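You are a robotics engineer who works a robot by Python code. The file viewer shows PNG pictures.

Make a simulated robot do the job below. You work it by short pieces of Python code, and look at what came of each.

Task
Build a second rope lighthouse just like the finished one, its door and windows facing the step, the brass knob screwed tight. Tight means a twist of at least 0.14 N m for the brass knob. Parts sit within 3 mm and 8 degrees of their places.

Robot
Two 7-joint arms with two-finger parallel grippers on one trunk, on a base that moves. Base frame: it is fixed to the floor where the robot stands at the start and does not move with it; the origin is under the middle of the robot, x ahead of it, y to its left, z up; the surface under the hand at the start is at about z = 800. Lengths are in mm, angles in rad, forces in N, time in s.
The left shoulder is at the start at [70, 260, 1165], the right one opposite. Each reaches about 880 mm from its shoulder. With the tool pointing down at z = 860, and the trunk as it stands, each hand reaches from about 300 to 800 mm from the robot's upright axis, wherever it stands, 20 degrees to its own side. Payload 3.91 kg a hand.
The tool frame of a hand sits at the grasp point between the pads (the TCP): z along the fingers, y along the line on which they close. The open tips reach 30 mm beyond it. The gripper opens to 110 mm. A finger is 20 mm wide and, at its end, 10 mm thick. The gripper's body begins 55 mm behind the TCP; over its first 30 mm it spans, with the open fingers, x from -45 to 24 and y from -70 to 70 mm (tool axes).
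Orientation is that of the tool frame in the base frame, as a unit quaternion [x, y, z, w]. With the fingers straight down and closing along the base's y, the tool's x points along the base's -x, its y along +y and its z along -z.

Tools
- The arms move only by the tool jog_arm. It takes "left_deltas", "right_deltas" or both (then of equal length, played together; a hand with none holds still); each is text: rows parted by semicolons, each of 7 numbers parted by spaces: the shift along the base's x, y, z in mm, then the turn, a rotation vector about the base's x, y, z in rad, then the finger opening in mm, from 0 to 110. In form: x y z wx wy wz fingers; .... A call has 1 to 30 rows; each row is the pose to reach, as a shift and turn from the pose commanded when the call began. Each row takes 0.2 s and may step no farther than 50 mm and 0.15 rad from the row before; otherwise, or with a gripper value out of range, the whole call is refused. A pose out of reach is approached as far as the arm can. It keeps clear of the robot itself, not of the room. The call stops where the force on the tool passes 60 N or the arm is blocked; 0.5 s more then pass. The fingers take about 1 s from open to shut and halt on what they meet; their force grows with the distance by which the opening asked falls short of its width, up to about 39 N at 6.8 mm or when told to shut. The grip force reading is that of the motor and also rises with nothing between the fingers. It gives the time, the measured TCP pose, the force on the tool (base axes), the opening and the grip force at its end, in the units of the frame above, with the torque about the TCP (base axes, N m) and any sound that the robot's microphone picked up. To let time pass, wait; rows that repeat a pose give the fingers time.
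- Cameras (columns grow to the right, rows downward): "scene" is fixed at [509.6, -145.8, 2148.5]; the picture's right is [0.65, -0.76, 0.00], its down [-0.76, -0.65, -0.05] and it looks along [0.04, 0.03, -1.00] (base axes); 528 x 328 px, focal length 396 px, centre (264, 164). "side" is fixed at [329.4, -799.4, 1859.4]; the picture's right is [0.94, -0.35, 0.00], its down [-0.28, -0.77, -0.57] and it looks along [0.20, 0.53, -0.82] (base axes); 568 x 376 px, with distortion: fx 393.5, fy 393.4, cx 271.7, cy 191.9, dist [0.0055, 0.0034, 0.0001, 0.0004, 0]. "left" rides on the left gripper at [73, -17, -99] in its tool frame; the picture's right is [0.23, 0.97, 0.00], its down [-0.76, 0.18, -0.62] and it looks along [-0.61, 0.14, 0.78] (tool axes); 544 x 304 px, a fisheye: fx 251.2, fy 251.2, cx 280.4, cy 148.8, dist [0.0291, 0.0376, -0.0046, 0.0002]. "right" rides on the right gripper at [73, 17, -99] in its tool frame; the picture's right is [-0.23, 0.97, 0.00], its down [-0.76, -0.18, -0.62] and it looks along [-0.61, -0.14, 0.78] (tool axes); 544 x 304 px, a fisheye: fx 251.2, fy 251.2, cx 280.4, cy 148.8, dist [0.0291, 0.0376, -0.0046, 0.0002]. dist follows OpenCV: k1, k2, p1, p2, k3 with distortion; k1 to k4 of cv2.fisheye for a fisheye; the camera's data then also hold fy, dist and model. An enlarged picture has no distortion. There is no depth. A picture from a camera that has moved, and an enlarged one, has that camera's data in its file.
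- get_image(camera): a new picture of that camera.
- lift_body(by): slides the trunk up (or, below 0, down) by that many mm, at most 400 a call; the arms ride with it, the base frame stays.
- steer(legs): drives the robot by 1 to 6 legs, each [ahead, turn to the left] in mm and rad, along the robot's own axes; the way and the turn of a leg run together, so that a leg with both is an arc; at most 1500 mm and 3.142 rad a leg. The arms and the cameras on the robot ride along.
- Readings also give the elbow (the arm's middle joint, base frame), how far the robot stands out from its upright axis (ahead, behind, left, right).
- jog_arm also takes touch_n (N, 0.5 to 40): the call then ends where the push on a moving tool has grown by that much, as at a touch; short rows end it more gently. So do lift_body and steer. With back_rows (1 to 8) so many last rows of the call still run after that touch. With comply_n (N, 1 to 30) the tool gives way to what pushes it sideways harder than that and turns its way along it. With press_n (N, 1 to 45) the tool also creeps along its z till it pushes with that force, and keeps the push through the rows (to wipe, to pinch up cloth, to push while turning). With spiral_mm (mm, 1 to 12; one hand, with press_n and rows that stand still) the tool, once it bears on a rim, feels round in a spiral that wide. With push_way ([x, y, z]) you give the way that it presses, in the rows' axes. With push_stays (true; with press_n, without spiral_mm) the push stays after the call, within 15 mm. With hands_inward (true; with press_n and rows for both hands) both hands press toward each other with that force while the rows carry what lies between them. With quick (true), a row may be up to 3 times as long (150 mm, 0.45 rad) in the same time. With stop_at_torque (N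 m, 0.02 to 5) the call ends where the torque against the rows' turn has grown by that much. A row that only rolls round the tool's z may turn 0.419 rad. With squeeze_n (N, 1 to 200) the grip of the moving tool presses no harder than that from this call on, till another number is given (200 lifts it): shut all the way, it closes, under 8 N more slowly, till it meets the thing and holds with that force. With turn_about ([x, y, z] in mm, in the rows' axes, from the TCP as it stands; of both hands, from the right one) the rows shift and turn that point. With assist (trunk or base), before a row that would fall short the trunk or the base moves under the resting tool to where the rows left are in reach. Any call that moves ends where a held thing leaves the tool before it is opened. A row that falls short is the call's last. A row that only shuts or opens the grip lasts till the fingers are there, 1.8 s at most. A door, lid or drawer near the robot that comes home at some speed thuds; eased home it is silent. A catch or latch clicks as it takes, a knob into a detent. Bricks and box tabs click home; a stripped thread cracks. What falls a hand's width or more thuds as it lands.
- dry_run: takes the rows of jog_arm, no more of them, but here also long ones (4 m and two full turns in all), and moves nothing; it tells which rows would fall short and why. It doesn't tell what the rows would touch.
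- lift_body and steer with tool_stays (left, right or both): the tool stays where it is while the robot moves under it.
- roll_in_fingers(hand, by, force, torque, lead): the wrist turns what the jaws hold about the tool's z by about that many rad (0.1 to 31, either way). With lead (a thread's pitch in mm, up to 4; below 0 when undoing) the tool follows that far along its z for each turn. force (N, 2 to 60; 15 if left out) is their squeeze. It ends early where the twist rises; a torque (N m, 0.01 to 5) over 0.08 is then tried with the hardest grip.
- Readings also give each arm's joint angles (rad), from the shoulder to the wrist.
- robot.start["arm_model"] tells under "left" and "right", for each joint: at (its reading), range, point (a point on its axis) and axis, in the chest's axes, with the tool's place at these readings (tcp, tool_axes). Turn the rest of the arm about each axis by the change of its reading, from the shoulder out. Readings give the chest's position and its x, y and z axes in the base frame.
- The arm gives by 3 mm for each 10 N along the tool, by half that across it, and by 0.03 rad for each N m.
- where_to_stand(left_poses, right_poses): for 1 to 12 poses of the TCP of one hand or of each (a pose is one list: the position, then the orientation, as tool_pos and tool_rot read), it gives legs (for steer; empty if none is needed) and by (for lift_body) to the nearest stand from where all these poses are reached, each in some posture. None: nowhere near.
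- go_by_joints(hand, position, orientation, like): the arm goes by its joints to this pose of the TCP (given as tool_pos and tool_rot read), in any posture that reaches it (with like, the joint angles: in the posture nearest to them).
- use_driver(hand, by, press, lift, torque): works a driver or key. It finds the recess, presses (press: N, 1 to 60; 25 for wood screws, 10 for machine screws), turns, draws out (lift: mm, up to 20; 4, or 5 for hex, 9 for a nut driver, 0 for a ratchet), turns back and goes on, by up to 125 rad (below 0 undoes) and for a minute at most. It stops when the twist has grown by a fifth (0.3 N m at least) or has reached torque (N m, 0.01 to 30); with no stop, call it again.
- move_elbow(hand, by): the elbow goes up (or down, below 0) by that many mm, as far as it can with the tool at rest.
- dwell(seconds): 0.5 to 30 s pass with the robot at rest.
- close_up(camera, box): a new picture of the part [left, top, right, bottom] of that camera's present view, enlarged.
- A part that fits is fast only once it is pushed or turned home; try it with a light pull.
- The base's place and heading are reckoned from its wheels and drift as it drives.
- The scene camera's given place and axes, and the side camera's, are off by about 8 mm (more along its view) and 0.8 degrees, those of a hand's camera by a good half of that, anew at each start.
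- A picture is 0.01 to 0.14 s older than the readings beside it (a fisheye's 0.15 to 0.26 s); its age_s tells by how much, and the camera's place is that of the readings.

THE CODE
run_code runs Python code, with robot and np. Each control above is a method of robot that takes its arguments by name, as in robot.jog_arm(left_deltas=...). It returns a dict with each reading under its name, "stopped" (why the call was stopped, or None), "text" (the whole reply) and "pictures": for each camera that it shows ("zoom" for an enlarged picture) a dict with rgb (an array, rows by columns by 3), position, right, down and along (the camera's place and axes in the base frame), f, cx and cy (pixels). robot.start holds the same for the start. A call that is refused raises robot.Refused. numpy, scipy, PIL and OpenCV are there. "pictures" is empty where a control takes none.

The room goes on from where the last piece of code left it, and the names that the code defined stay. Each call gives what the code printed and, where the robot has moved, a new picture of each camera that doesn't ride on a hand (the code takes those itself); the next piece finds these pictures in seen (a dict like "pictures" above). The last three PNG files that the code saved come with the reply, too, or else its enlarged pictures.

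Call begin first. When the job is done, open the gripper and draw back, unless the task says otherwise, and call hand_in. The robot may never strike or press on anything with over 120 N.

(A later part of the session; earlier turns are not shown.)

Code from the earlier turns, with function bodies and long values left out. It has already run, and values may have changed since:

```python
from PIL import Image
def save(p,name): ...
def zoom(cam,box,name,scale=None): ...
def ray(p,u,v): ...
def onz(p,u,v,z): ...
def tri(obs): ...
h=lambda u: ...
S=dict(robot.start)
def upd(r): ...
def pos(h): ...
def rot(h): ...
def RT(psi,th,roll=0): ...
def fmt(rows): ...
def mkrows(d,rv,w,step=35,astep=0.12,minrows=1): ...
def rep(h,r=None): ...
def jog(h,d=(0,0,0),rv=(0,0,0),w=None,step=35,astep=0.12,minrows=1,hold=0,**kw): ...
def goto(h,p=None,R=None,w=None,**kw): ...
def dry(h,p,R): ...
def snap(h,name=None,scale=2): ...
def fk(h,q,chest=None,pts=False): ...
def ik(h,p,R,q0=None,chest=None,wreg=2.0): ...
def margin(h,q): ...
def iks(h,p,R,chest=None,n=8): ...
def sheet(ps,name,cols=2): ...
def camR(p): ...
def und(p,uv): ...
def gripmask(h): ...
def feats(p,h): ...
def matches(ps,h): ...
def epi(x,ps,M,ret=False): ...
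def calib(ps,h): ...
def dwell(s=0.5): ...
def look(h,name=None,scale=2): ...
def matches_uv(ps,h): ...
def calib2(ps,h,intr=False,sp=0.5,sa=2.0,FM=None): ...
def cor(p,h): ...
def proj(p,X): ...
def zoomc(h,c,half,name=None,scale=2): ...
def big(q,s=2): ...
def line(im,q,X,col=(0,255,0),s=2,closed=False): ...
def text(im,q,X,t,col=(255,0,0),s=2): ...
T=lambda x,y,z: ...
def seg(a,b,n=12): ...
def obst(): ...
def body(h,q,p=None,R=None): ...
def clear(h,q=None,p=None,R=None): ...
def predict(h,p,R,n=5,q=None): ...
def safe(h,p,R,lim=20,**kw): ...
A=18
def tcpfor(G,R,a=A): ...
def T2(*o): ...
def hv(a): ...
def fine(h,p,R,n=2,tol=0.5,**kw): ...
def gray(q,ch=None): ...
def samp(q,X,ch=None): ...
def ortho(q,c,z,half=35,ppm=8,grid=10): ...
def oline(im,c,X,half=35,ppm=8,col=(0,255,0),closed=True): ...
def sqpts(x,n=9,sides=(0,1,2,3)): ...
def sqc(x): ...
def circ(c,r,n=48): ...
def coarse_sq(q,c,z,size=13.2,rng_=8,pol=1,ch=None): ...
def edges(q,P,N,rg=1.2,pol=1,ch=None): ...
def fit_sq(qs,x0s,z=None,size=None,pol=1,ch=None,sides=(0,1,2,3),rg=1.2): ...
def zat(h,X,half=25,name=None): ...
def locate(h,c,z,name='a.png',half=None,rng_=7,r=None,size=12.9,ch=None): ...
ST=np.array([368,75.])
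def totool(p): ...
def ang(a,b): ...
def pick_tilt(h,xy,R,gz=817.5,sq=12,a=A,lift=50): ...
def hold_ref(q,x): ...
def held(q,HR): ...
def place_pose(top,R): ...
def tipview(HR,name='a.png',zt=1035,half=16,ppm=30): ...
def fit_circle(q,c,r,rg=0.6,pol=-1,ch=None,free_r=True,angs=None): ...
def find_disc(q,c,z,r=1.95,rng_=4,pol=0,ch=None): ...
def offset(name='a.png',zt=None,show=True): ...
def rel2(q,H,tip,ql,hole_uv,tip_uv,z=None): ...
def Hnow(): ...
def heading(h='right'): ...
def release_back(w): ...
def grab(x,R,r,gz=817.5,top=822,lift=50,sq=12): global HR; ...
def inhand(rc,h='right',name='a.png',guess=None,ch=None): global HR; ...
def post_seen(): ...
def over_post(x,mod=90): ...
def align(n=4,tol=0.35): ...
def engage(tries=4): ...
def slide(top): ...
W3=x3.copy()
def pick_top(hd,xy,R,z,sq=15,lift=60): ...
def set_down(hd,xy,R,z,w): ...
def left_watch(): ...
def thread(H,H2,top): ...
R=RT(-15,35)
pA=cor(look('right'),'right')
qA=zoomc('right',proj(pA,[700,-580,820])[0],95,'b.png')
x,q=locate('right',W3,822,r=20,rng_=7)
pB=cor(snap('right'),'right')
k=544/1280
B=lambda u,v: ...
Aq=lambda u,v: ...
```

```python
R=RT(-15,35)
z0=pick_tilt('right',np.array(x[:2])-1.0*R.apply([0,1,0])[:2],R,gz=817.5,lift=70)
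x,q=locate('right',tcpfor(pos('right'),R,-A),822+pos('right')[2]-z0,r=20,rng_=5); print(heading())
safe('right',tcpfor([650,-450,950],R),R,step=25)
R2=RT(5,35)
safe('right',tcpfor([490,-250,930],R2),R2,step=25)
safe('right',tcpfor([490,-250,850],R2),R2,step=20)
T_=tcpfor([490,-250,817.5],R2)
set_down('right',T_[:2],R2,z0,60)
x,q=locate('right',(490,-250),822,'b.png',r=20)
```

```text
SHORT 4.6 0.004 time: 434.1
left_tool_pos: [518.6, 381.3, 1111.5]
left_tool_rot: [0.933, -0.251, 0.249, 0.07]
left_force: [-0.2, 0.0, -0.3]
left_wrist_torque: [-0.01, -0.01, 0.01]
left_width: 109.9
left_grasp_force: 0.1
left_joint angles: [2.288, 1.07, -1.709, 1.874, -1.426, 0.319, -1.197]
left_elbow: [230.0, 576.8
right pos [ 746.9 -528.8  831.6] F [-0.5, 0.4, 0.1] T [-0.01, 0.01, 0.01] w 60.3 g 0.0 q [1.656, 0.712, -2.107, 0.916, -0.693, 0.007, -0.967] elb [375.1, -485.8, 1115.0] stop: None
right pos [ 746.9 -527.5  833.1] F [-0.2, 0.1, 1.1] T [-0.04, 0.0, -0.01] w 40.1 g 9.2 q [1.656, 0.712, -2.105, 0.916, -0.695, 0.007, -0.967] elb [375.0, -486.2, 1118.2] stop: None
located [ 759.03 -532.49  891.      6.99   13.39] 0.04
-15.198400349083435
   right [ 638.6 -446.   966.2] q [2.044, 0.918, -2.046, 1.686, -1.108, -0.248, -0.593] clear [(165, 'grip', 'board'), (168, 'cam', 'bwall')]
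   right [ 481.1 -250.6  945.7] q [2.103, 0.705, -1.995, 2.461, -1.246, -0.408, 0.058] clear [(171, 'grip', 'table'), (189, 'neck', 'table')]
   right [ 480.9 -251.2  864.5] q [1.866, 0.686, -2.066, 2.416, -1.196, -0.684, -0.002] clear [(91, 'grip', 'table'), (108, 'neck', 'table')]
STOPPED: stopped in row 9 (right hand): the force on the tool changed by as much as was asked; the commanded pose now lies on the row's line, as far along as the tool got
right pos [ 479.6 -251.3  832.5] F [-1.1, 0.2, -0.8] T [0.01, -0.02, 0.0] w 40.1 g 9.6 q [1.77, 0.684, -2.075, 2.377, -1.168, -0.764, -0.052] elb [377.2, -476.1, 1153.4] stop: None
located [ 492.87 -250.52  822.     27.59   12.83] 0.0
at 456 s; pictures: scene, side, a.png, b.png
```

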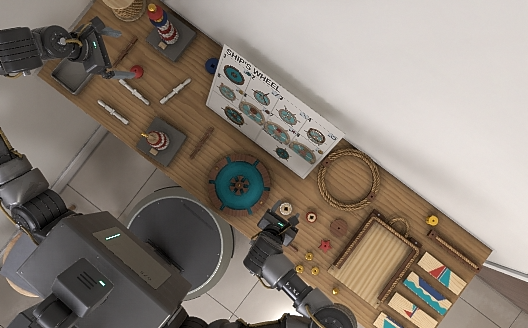

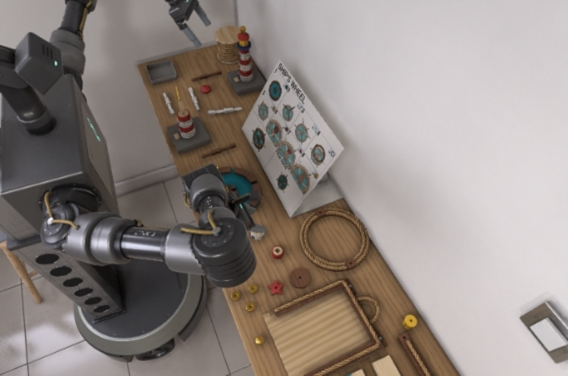

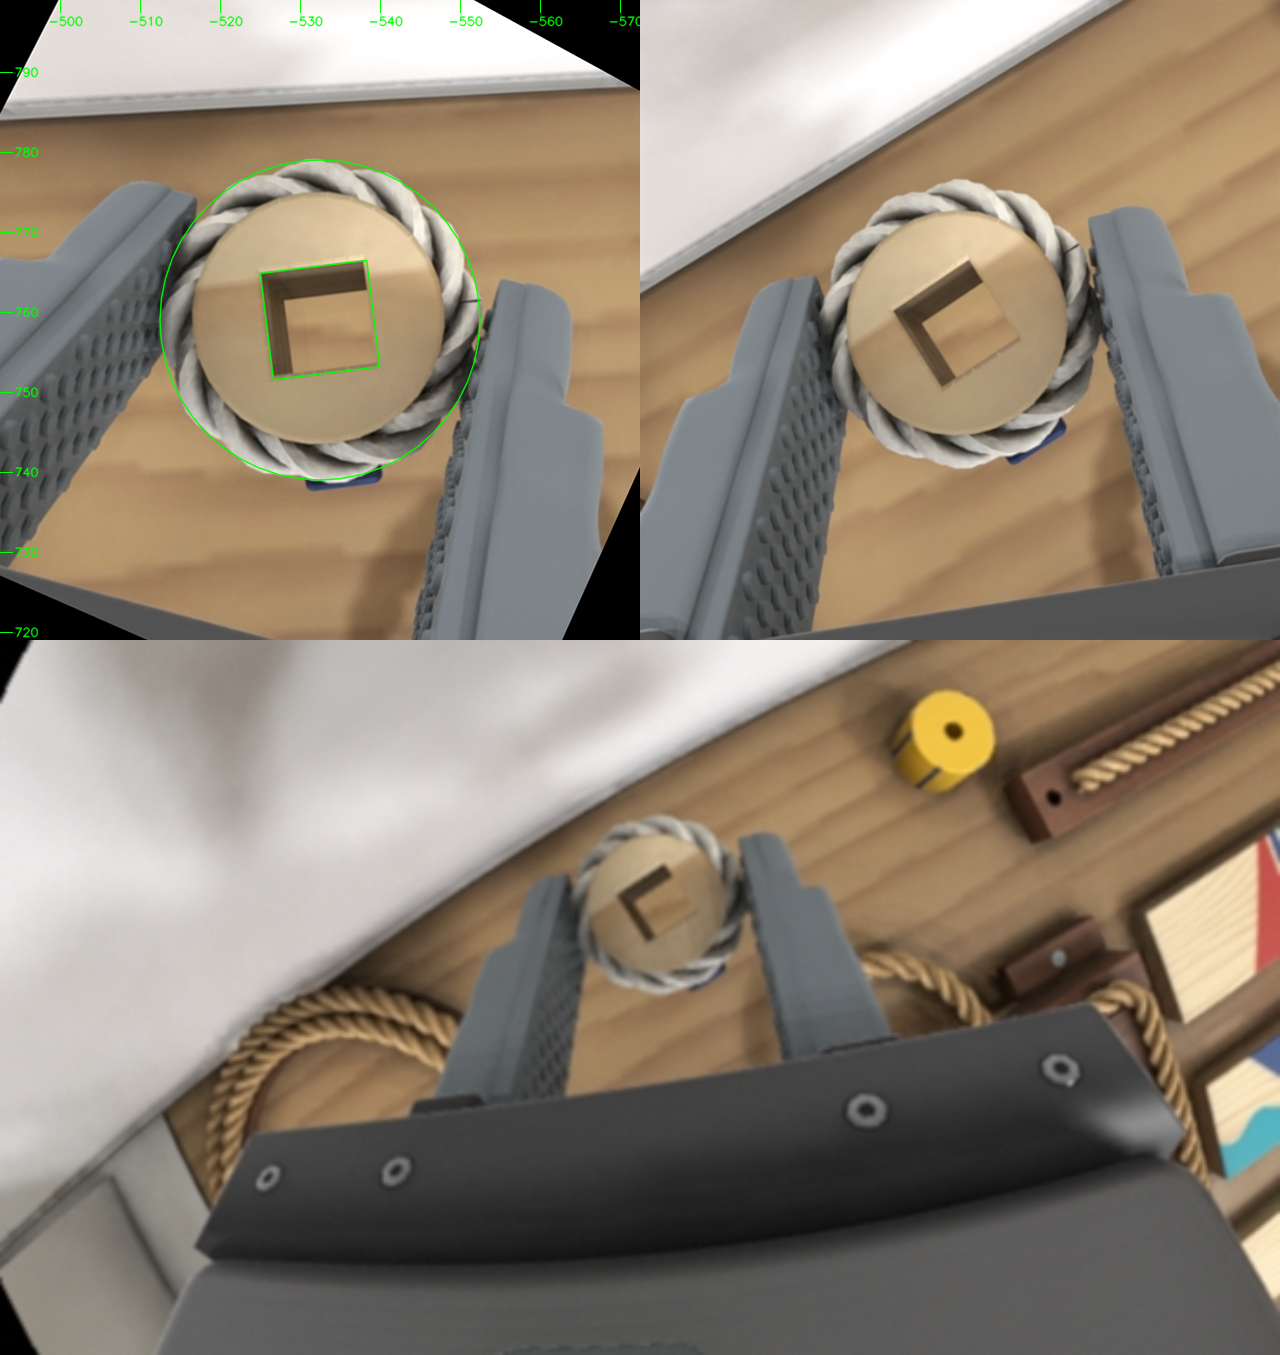

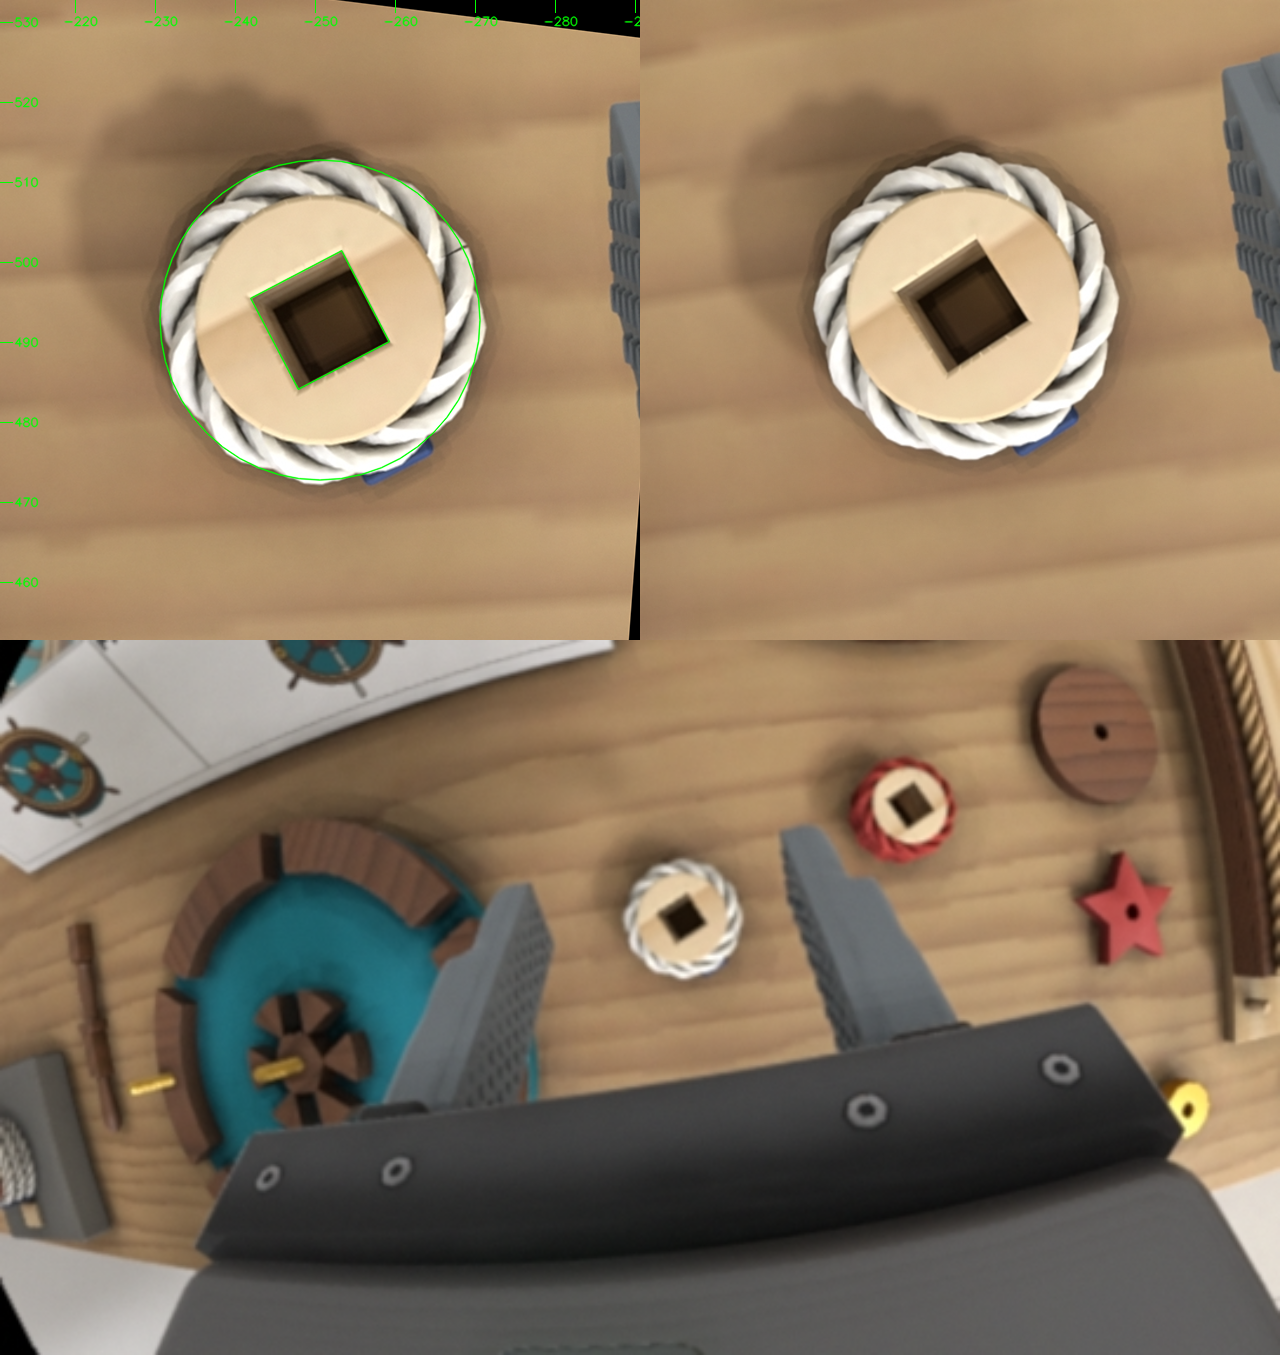

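```python
W3=x.copy()
R=RT(-10,50)
safe('right',tcpfor([600,-400,950],R),R,w=44)
print(dry('right',tcpfor([776.5,-645,824],R),R),predict('right',tcpfor([776.5,-645,824],R),R))
safe('right',tcpfor([765,-635,885],R),R)
p=cor(look('right'),'right'); q=zoomc('right',proj(p,[765,-655,822])[0],75,'b.png')
c,r_,e=find_disc(q,(776.5,-645),830,r=3.3,rng_=6,pol=1); print(c,r_,e)
c2,r2,e2=fit_circle(q,c,15,1.5,-1); print(c2,r2,e2)
im=ortho(q,(765,-655),822,45,9); Image.fromarray(im).save('a.png')
```

```text
right [ 588.4 -397.3  960.4] q [1.988, 1.028, -1.984, 2.105, -1.079, -0.658, -0.438] clear [(162, 'grip', 'board'), (168, 'grip', 'table')]
every row is in reach ([(42, 'grip', 'table'), (61, 'neck', 'table'), (67, 'grip', 'table')], array([ 1.5 ,  0.8 , -2.09,  0.62, -0.28,  0.2 , -1.18]))
SHORT 3.8 0.007 time: 460.5
left_tool_pos: [519.1, 380.8, 1111.2]
left_tool_rot: [0.933, -0.251, 0.249, 0.07]
left_force: [1.1, 0.0, -0.8]
left_wrist_torque: [-0.01, 0.0, 0.02]
left_width: 109.9
left_grasp_force: 0.0
left_joint angles: [2.281, 1.073, -1.71, 1.881, -1.419, 0.314, -1.194]
left_elbow: [230.9, 580.5, 1
   right [ 748.5 -631.3  898.7] q [1.646, 0.913, -1.986, 0.873, -0.468, 0.049, -1.276] clear [(94, 'grip', 'bwall'), (98, 'cam', 'bwall')]
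[ 775.74146241 -647.52176509  830.        ] 3.41348537766692 0.008961837521289873
[ 775.6903803  -647.50697551  830.        ] 14.98435661858931 0.04780100079159233
at 461 s; pictures: scene, side, b.png, a.png
```

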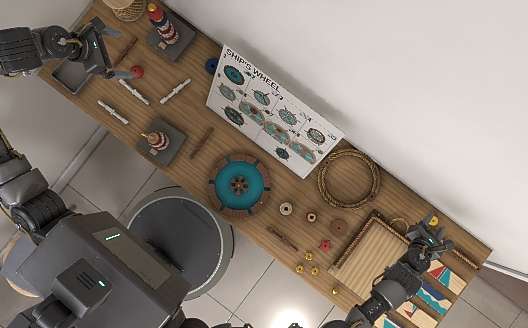

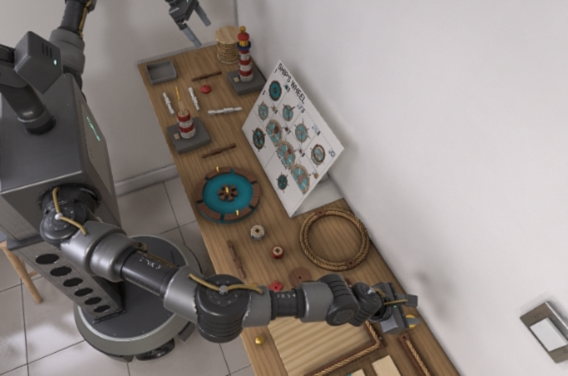

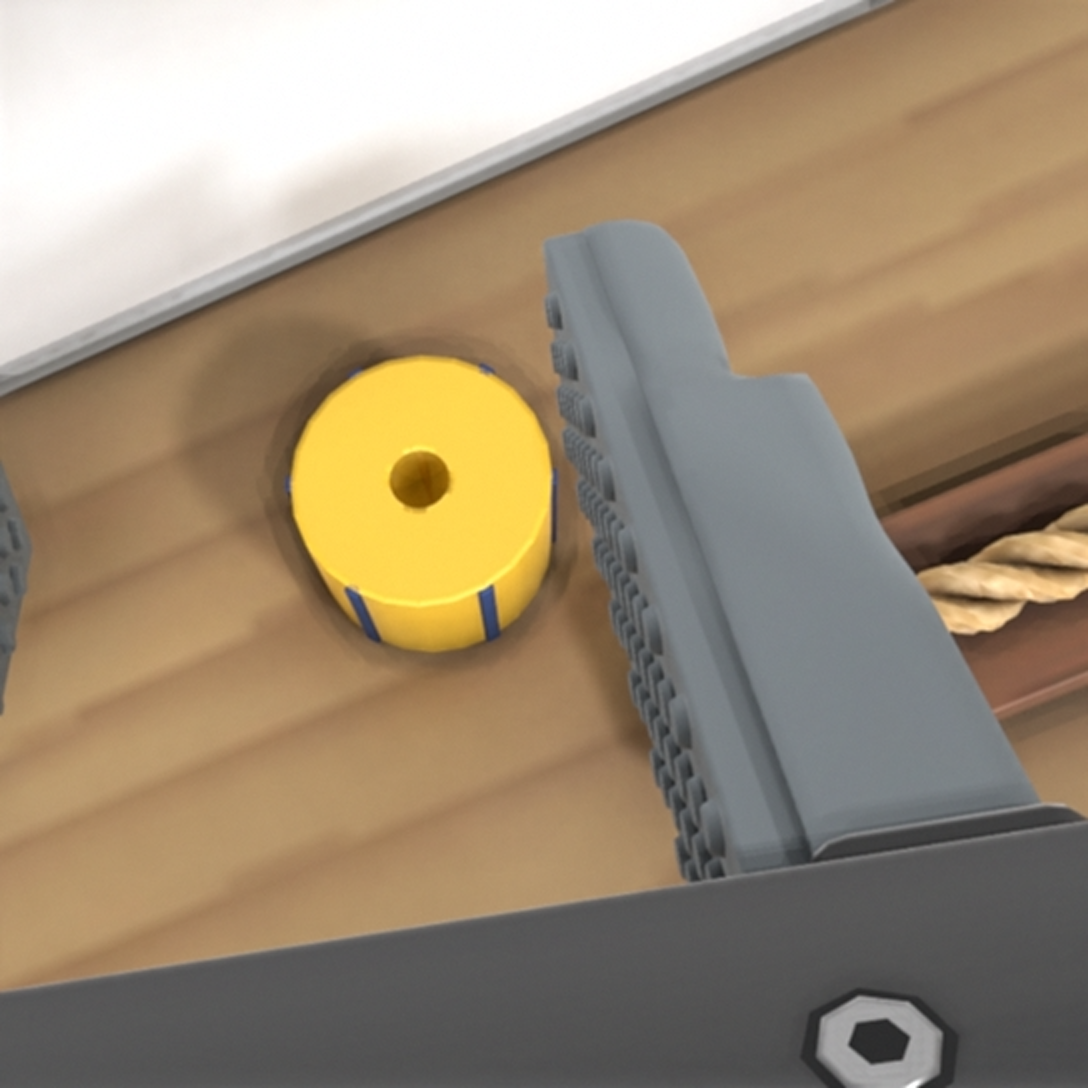

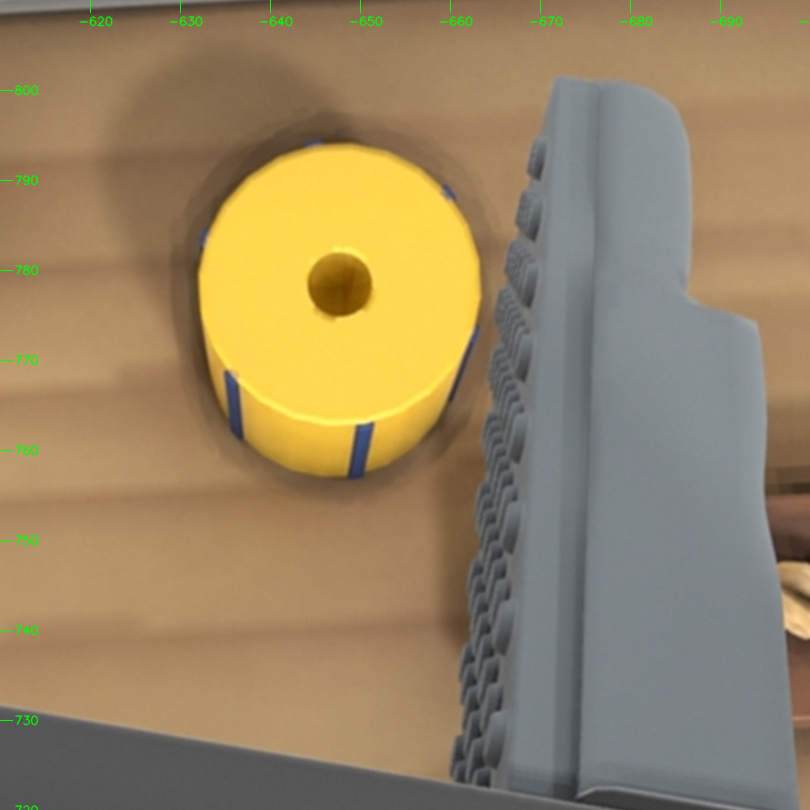

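```python
print([onz(qA,h(u),h(v),822).round() for u,v in [(692,220),(745,315)]])
R=RT(-8,50)
print(dry('right',tcpfor([776,-646.5,826],R),R))
z0=pick_tilt('right',np.array([776,-646.5])-1.0*R.apply([0,1,0])[:2],R,gz=826,lift=60)
p=cor(look('right'),'right'); G=tcpfor(pos('right'),R,-A); q=zoomc('right',proj(p,G)[0],62,'b.png'); print(heading())
```

```text
[array([ 754., -666.,  822.]), array([ 728., -668.,  822.])]
every row is in reach
right pos [ 762.5 -642.7  836.7] F [0.0, 0.0, -0.6] T [0.02, 0.01, -0.01] w 43.7 g 0.0 q [1.461, 0.798, -1.969, 0.578, -0.325, 0.227, -1.3] elb [349.1, -508.7, 1064.6] stop: None
right pos [ 762.3 -643.   838.2] F [-0.8, 0.4, -0.8] T [-0.01, -0.03, 0.02] w 29.6 g 10.2 q [1.463, 0.801, -1.969, 0.583, -0.326, 0.225, -1.3] elb [351.8, -512.0, 1071.4] stop: None
-7.908361730944655
at 470 s; pictures: scene, side, b.png
```

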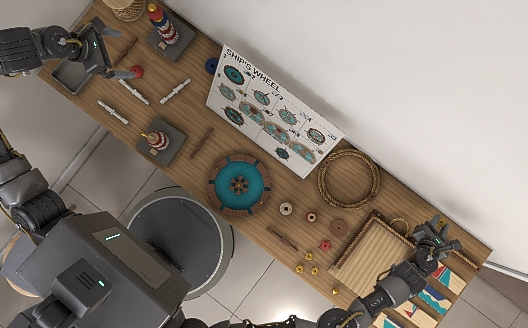

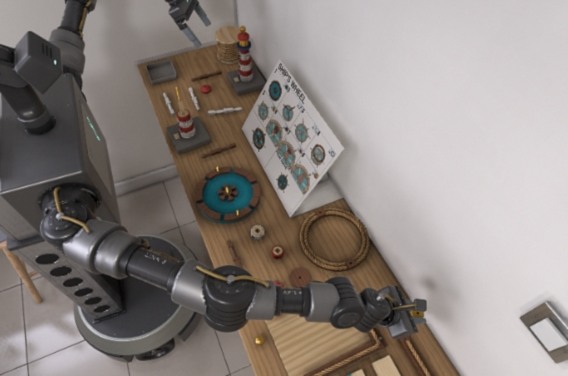

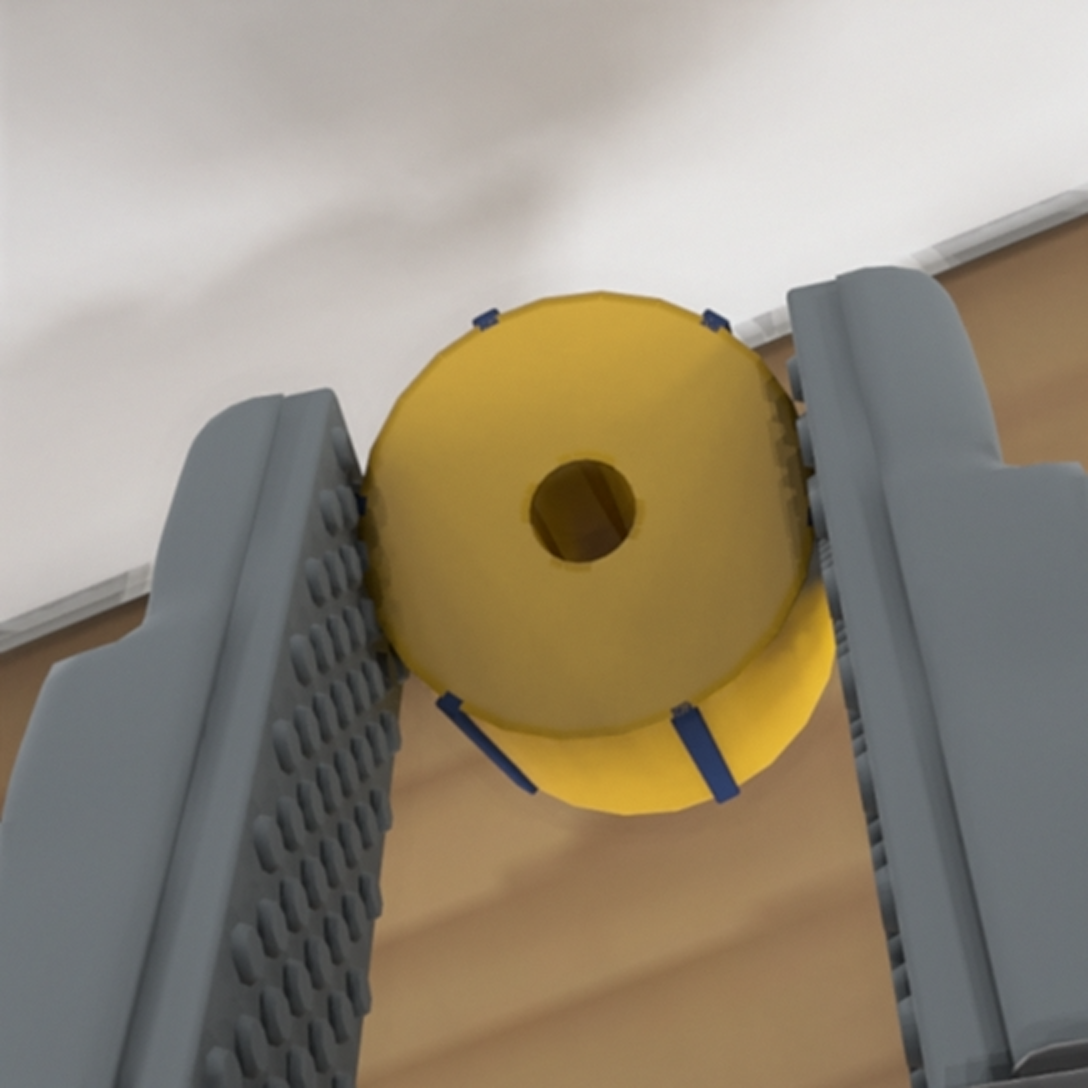

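```python
safe('right',tcpfor([620,-430,950],R),R,step=25)
r=upd(robot.lift_body(by=190)); rep('right')
R=RT(52,50)
safe('right',tcpfor([480,-130,1010],RT(35,50)),RT(35,50),step=25)
safe('right',tcpfor([ST[0],ST[1],950],R),R,step=25)
safe('right',tcpfor([ST[0],ST[1],855],R),R,step=20)
T_=tcpfor([ST[0],ST[1],826],R)
set_down('right',T_[:2],R,z0,48)
p=cor(look('right'),'right'); q=zoomc('right',proj(p,[ST[0],ST[1],830])[0],55,'b.png')
c,r_,e=find_disc(q,ST,830,r=3.4,rng_=6,pol=1); print(c,r_,e); LAN=c.copy()
```

```text
SHORT 3.7 0.004 time: 472.5
left_tool_pos: [519.2, 380.9, 1111.0]
left_tool_rot: [0.933, -0.251, 0.249, 0.07]
left_force: [0.9, 0.1, 0.3]
left_wrist_torque: [0.0, 0.0, 0.0]
left_width: 109.9
left_grasp_force: 0.0
left_joint angles: [2.281, 1.07, -1.698, 1.874, -1.431, 0.318, -1.199]
left_elbow: [229.6, 578.4, 1240.
   right [ 610.  -428.   961.1] q [1.969, 1.1, -1.97, 1.995, -0.946, -0.579, -0.684] clear [(169, 'grip', 'table'), (173, 'grip', 'board')]
right pos [ 608.3 -428.2 1151.4] F [-0.5, 0.1, 0.0] T [0.01, 0.03, 0.01] w 29.6 g 9.9 q [1.974, 1.098, -1.984, 1.998, -0.939, -0.588, -0.686] elb [259.4, -584.2, 1364.4] stop: None
   right [ 469.8 -135.8 1020.6] q [1.492, 0.763, -1.95, 2.377, -0.469, -0.951, -1.147] clear [(228, 'grip', 'table'), (233, 'grip', 'board')]
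SHORT 3.1 0.005 time: 481.5
left_tool_pos: [520.7, 382.3, 1301.5]
left_tool_rot: [0.933, -0.25, 0.249, 0.07]
left_force: [0.3, -0.6, 1.0]
left_wrist_torque: [0.02, 0.0, -0.01]
left_width: 109.9
left_grasp_force: 0.0
left_joint angles: [2.286, 1.07, -1.709, 1.876, -1.424, 0.318, -1.197]
left_elbow: [228.4, 576.6, 14
   right [358.2  61.8 963.2] q [1.271, 0.168, -1.962, 2.251, -0.513, -1.204, -1.119] clear [(161, 'grip', 'post'), (169, 'grip', 'table')]
   right [359.   63.5 867.5] q [1.025, 0.23, -2.176, 2.018, 0.368, -1.047, -1.979] clear [(74, 'grip', 'table'), (93, 'neck', 'table')]
STOPPED: stopped in row 9 (right hand): the force on the tool changed by as much as was asked; the commanded pose now lies on the row's line, as far along as the tool got
right pos [358.9  65.3 837.9] F [0.2, 1.2, 1.3] T [-0.02, -0.01, -0.02] w 29.6 g 10.5 q [0.934, 0.239, -2.147, 1.925, 0.405, -0.972, -2.066] elb [359.9, -323.8, 1061.9] stop: None
[371.51625146  76.55597916 830.        ] 3.4843632240268096 0.008189327314265249
at 490 s; pictures: scene, side, b.png
```

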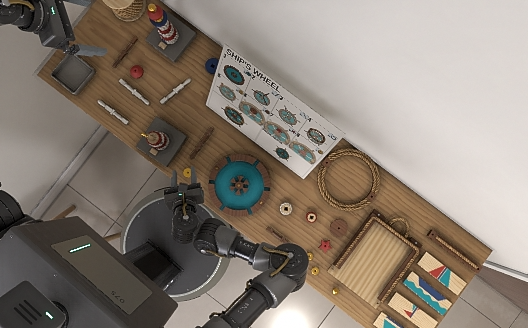

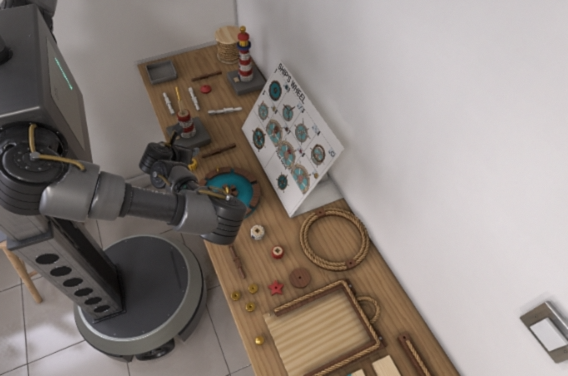

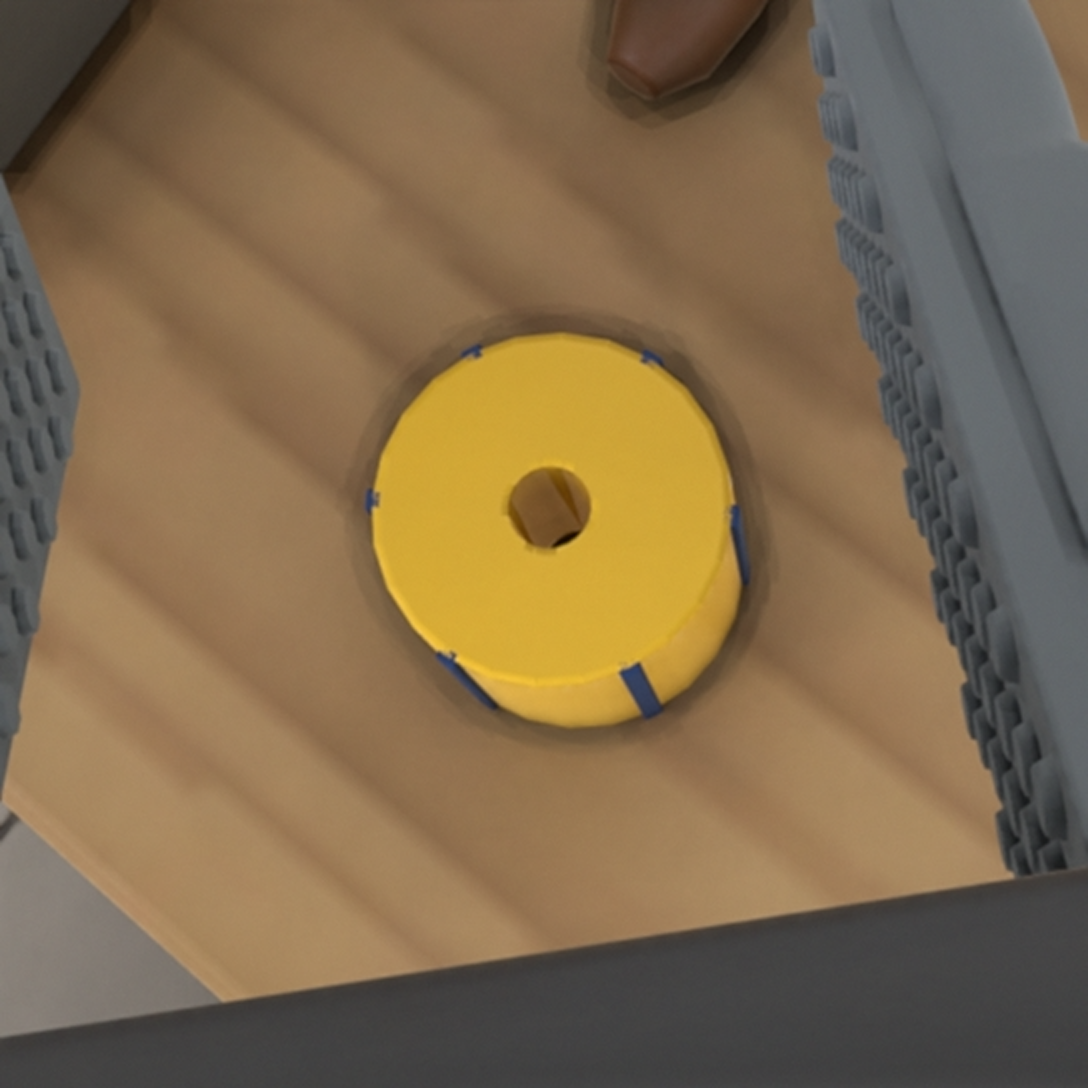

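```python
safe('left',[490,390,1150],RT(-70,50))
safe('left',[440,385,1030],RT(-100,80))
R=RT(78,50)
safe('right',tcpfor([400,-20,960],RT(60,50)),RT(60,50),w=60)
safe('right',tcpfor([W3[0],W3[1],940],R),R)
safe('right',tcpfor([W3[0],W3[1],875],R),R)
x,q=locate('right',W3,822,'b.png',r=20)
x=grab(x,R,20,lift=60)
x=inhand(15.55)
```

```text
left [ 488.3  390.2 1151.5] q [1.887, 1.382, -1.836, 1.862, -0.846, 0.595, -2.058] clear [(24, 'upper', 'lwall'), (34, 'fore', 'lwall')]
SHORT 3.5 0.01 time: 494.0
left_tool_pos: [441.7, 386.7, 1027.5]
left_tool_rot: [-0.491, 0.588, -0.41, -0.496]
left_force: [0.0, -0.2, 0.2]
left_wrist_torque: [-0.01, -0.01, 0.01]
left_width: 109.9
left_grasp_force: 0.0
left_joint angles: [1.414, 1.161, -2.028, 1.405, -0.424, 1.405, -2.585]
left_elbow: [243.0, 593
   left [ 441.7  386.7 1027.5] q [1.414, 1.161, -2.028, 1.405, -0.424, 1.405, -2.585] clear [(53, 'upper', 'lwall'), (63, 'fore', 'lwall')]
   right [391.6 -32.1 970.5] q [1.314, 0.572, -2.058, 2.318, -0.091, -0.838, -1.714] clear [(176, 'grip', 'table'), (195, 'neck', 'table')]
   right [ 490.3 -265.2  952.2] q [1.494, 1.03, -2.143, 1.812, -0.236, 0.332, -2.135] clear [(158, 'grip', 'table'), (163, 'grip', 'board')]
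SHORT 3.5 0.004 time: 498.2
left_tool_pos: [442.0, 386.7, 1027.8]
left_tool_rot: [-0.492, 0.587, -0.41, -0.495]
left_force: [-0.5, 0.3, -0.2]
left_wrist_torque: [-0.02, -0.02, 0.01]
left_width: 109.9
left_grasp_force: 0.0
left_joint angles: [1.407, 1.157, -2.028, 1.4, -0.421, 1.403, -2.587]
left_elbow: [241.5, 596.
   right [ 490.1 -260.5  886.8] q [1.332, 0.953, -2.14, 1.677, -0.136, 0.339, -2.203] clear [(93, 'grip', 'table'), (112, 'neck', 'table')]
located [ 493.12 -249.24  822.     27.66   12.85] 0.0
right pos [ 489.2 -263.1  827.4] F [-0.8, -1.2, 0.5] T [0.02, 0.02, -0.02] w 59.8 g 0.2 q [1.187, 0.878, -2.124, 1.517, -0.049, 0.387, -2.241] elb [305.8, -536.3, 1190.7] stop: None
right pos [ 489.1 -263.2  827.4] F [-1.0, 0.6, -1.0] T [0.01, 0.02, -0.01] w 40.3 g 11.1 q [1.187, 0.878, -2.124, 1.517, -0.049, 0.386, -2.243] elb [304.5, -535.1, 1191.1] stop: None
located [ 492.07 -250.02  881.8    27.16   13.36] 0.08
right pos [ 487.1 -262.9  887.1] F [0.0, 0.8, 0.5] T [0.0, 0.06, 0.03] w 40.3 g 10.7 q [1.33, 0.958, -2.145, 1.681, -0.129, 0.339, -2.201] elb [297.5, -556.5, 1230.0] stop: None
size-based dz [ 0.24 -1.98  4.97]
[ 6.01  2.48 11.53]
sq [ 492.21 -250.98  884.29   27.06   13.02] 0.06 core [ 492.23 -250.72  884.29] 15.45 0.037
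x [ 492.18 -250.54  883.5    27.06   13.11] t [ 5.49  1.05 13.04]
at 508 s; pictures: scene, side, b.png, a.png
```

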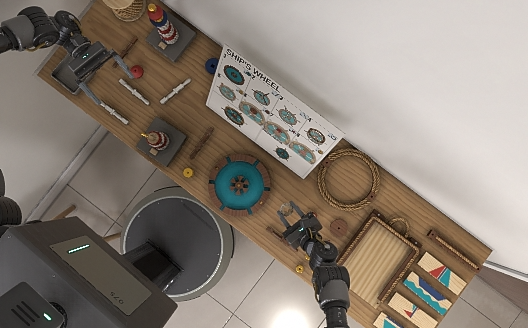

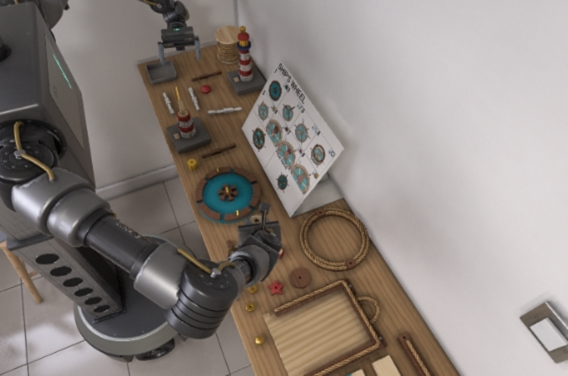

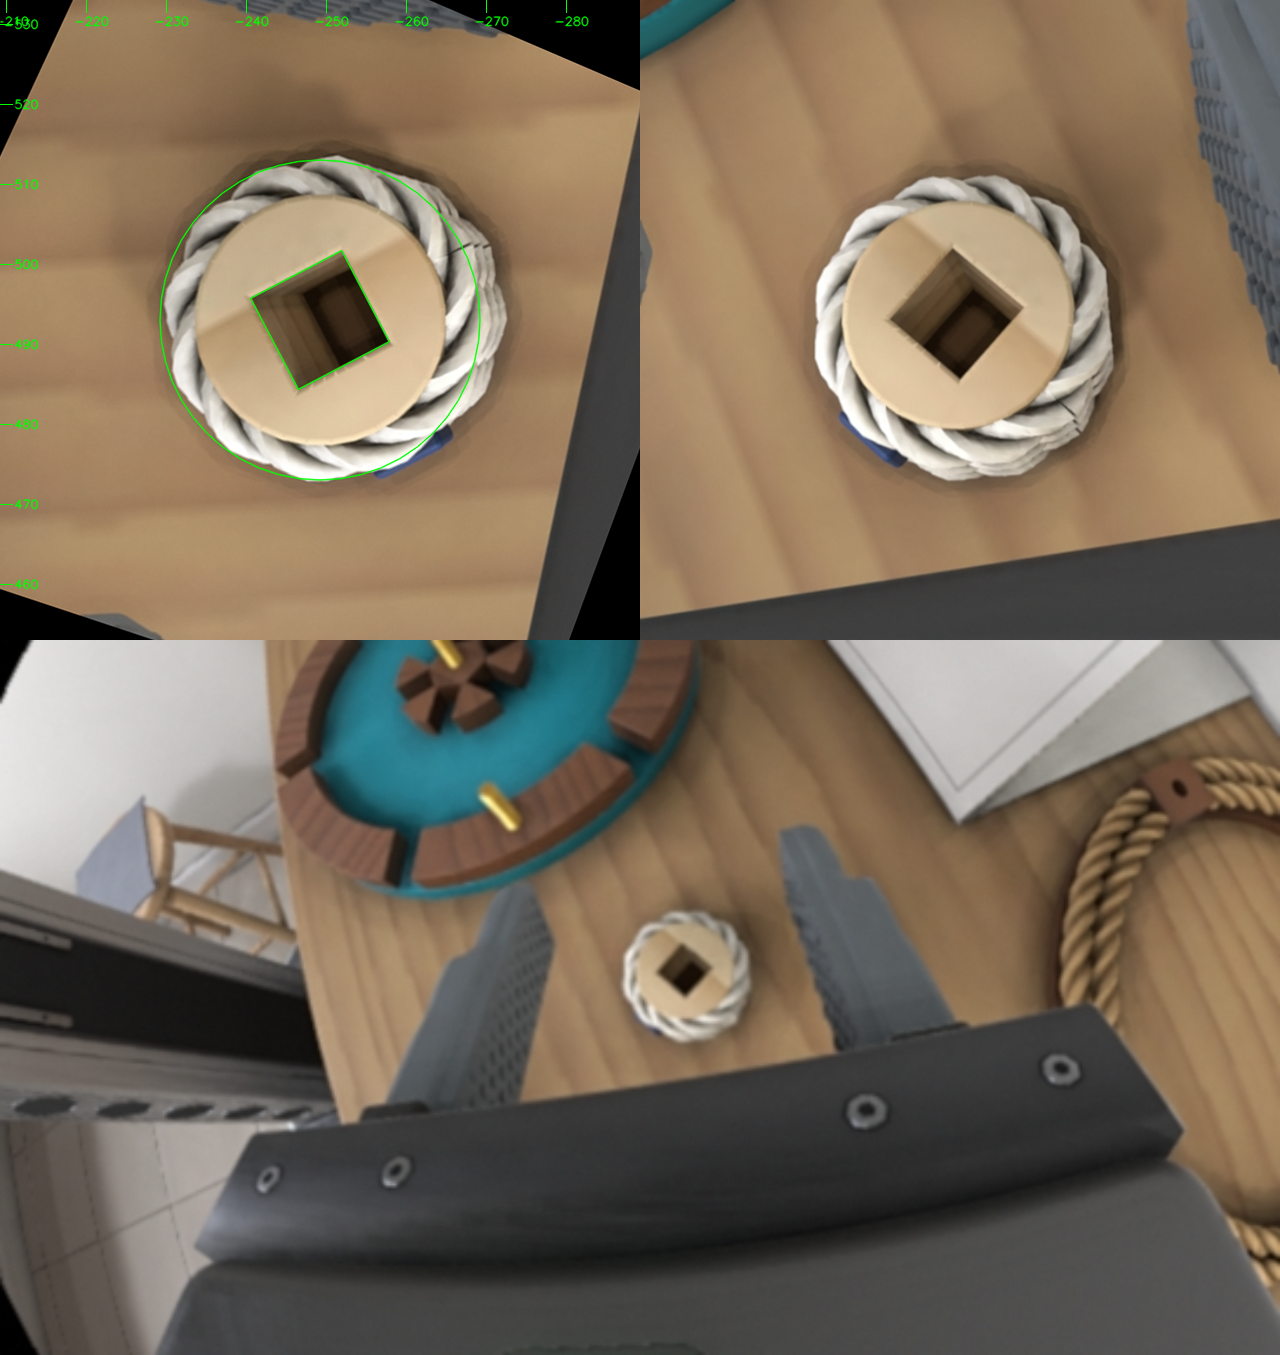

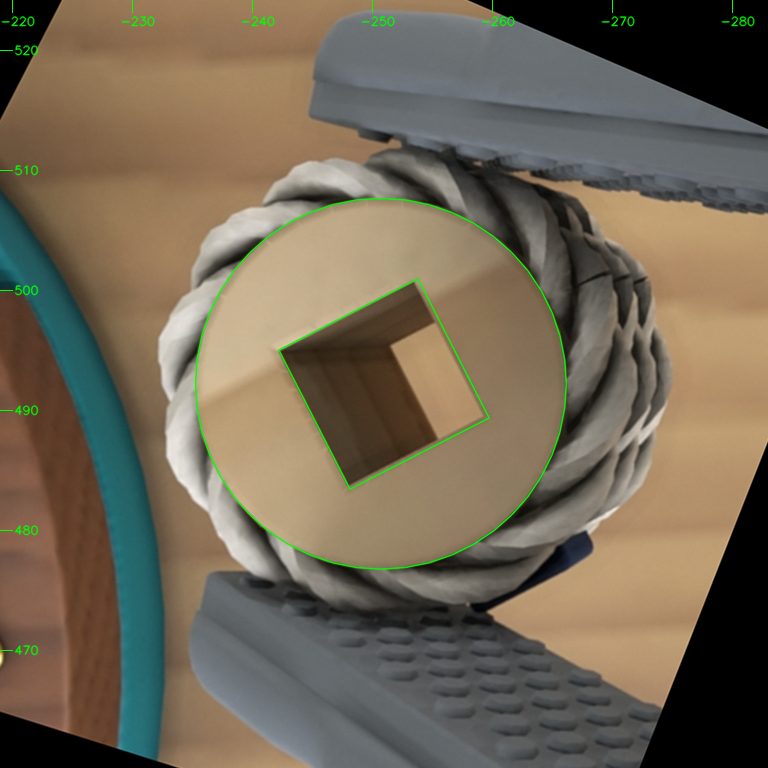

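```python
H,H2=over_post(x)
ql=post_seen()
```

```text
turn -19.96 heading 57.901465887640406
   right [ 487.7 -264.6 1090.4] q [1.78, 1.152, -2.021, 2.011, -0.51, 0.368, -1.948] clear [(228, 'grip', 'board'), (267, 'grip', 'bwall')]
   right [ 382.9  206.9 1088.2] q [1.808, -0.265, -1.894, 1.984, -0.745, -0.747, -0.504] clear [(89, 'grip', 'post'), (99, 'neck', 'post')]
H [ 395.26  215.84 1068.44    7.26   13.11] [ 393.78  215.76 1067.06]
at 517 s; pictures: scene, side, b.png
```

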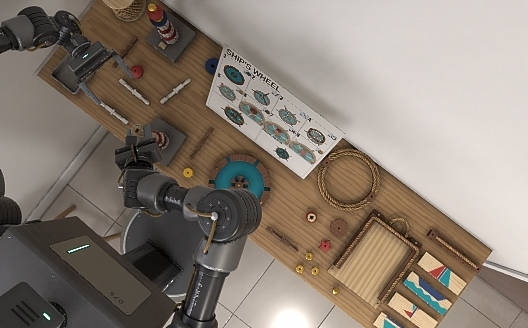

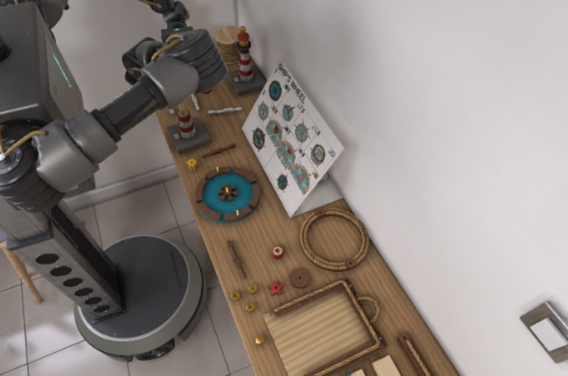

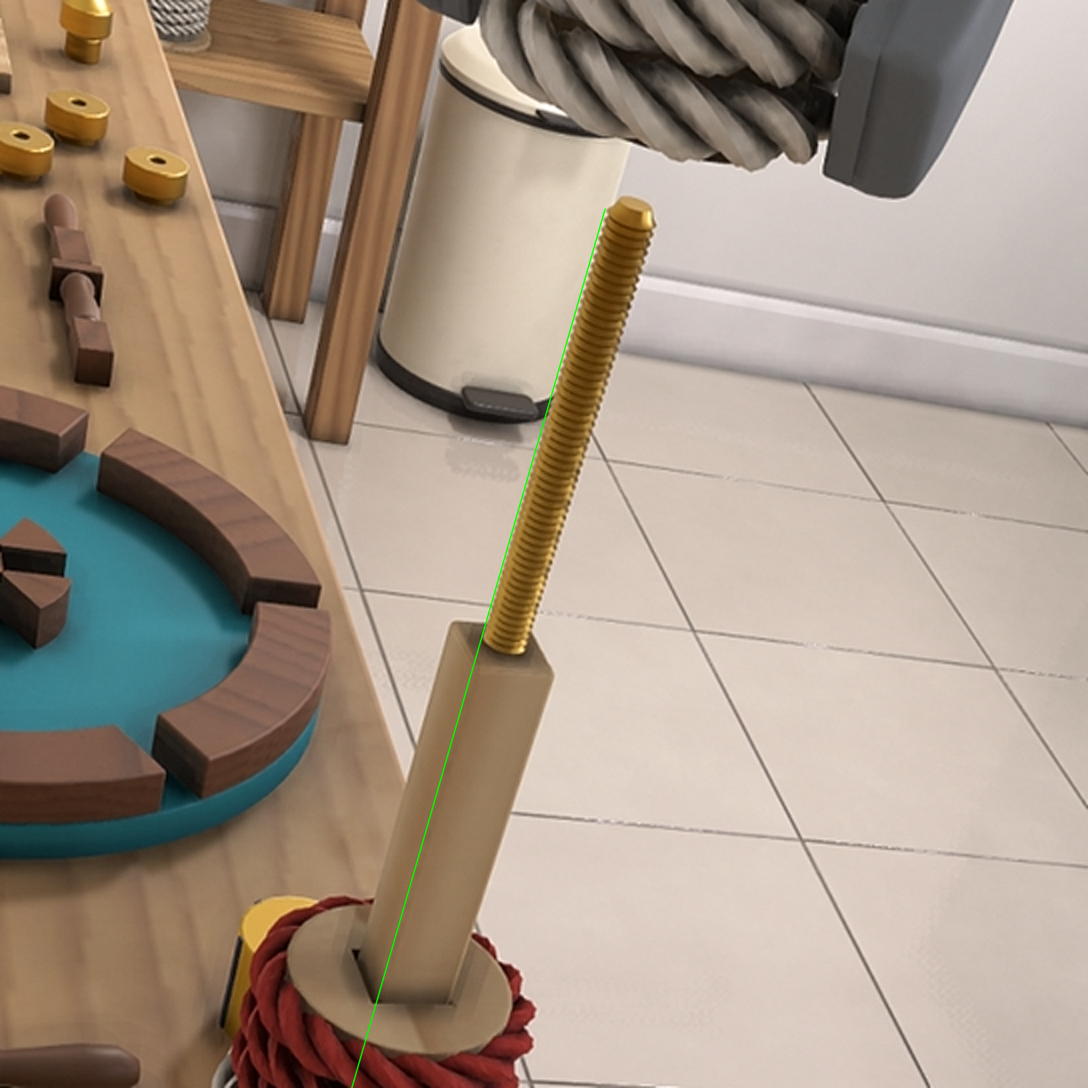

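```python
thread(H,H2,922+24)
```

```text
H [ 391.05  215.62 1003.91    7.24   13.11] tip [392.14 215.54] r 2.11 e 0.063 off [ 1.09 -0.08] F [0.4, 0.0, -0.2]
H [ 392.58  215.22 1004.08    7.24   13.11] tip [393.   215.92] r 2.11 e 0.082 off [0.43 0.7 ] F [-0.9, -0.3, -0.2]
H [ 392.26  215.51 1004.98    7.23   13.11] tip [392.4  215.78] r 2.12 e 0.062 off [0.14 0.26] F [-0.5, -0.6, -0.6]
STOPPED: stopped in row 18 (right hand): the force on the tool changed by as much as was asked; the commanded pose now lies on the row's line, as far along as the tool got
engage [394.  214.7 989.2   7.2  13.1] [-0.6, -1.6, 0.0]
H [393.96 214.59 989.2    7.19  13.11] tip [393.99 214.85] r 2.02 e 0.044 off [0.03 0.26] F [1.0, -1.4, 0.4]
STOPPED: stopped in row 4 (right hand): the force on the tool changed by as much as was asked; the commanded pose now lies on the row's line, as far along as the tool got
engage [391.5 215.8 989.1   7.3  13.1] [-1.9, -2.3, -1.7]
H [391.51 215.83 989.06   7.28  13.11] tip [391.57 216.29] r 2.05 e 0.048 off [0.06 0.46] F [-1.0, -2.8, -2.2]
engage [393.1 216.  987.3   7.1  13.1] [-2.5, -2.5, 2.6]
STOPPED: stopped in row 11 (right hand): the force on the tool changed by as much as was asked; the commanded pose now lies on the row's line, as far along as the tool got
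slide [392.5 215.2 959.7   7.3  13.1] [-1.1, -3.8, -1.8] [(31, 'grip', 'post')]
seated False
at 538 s; pictures: scene, side, a.png, b.png
```

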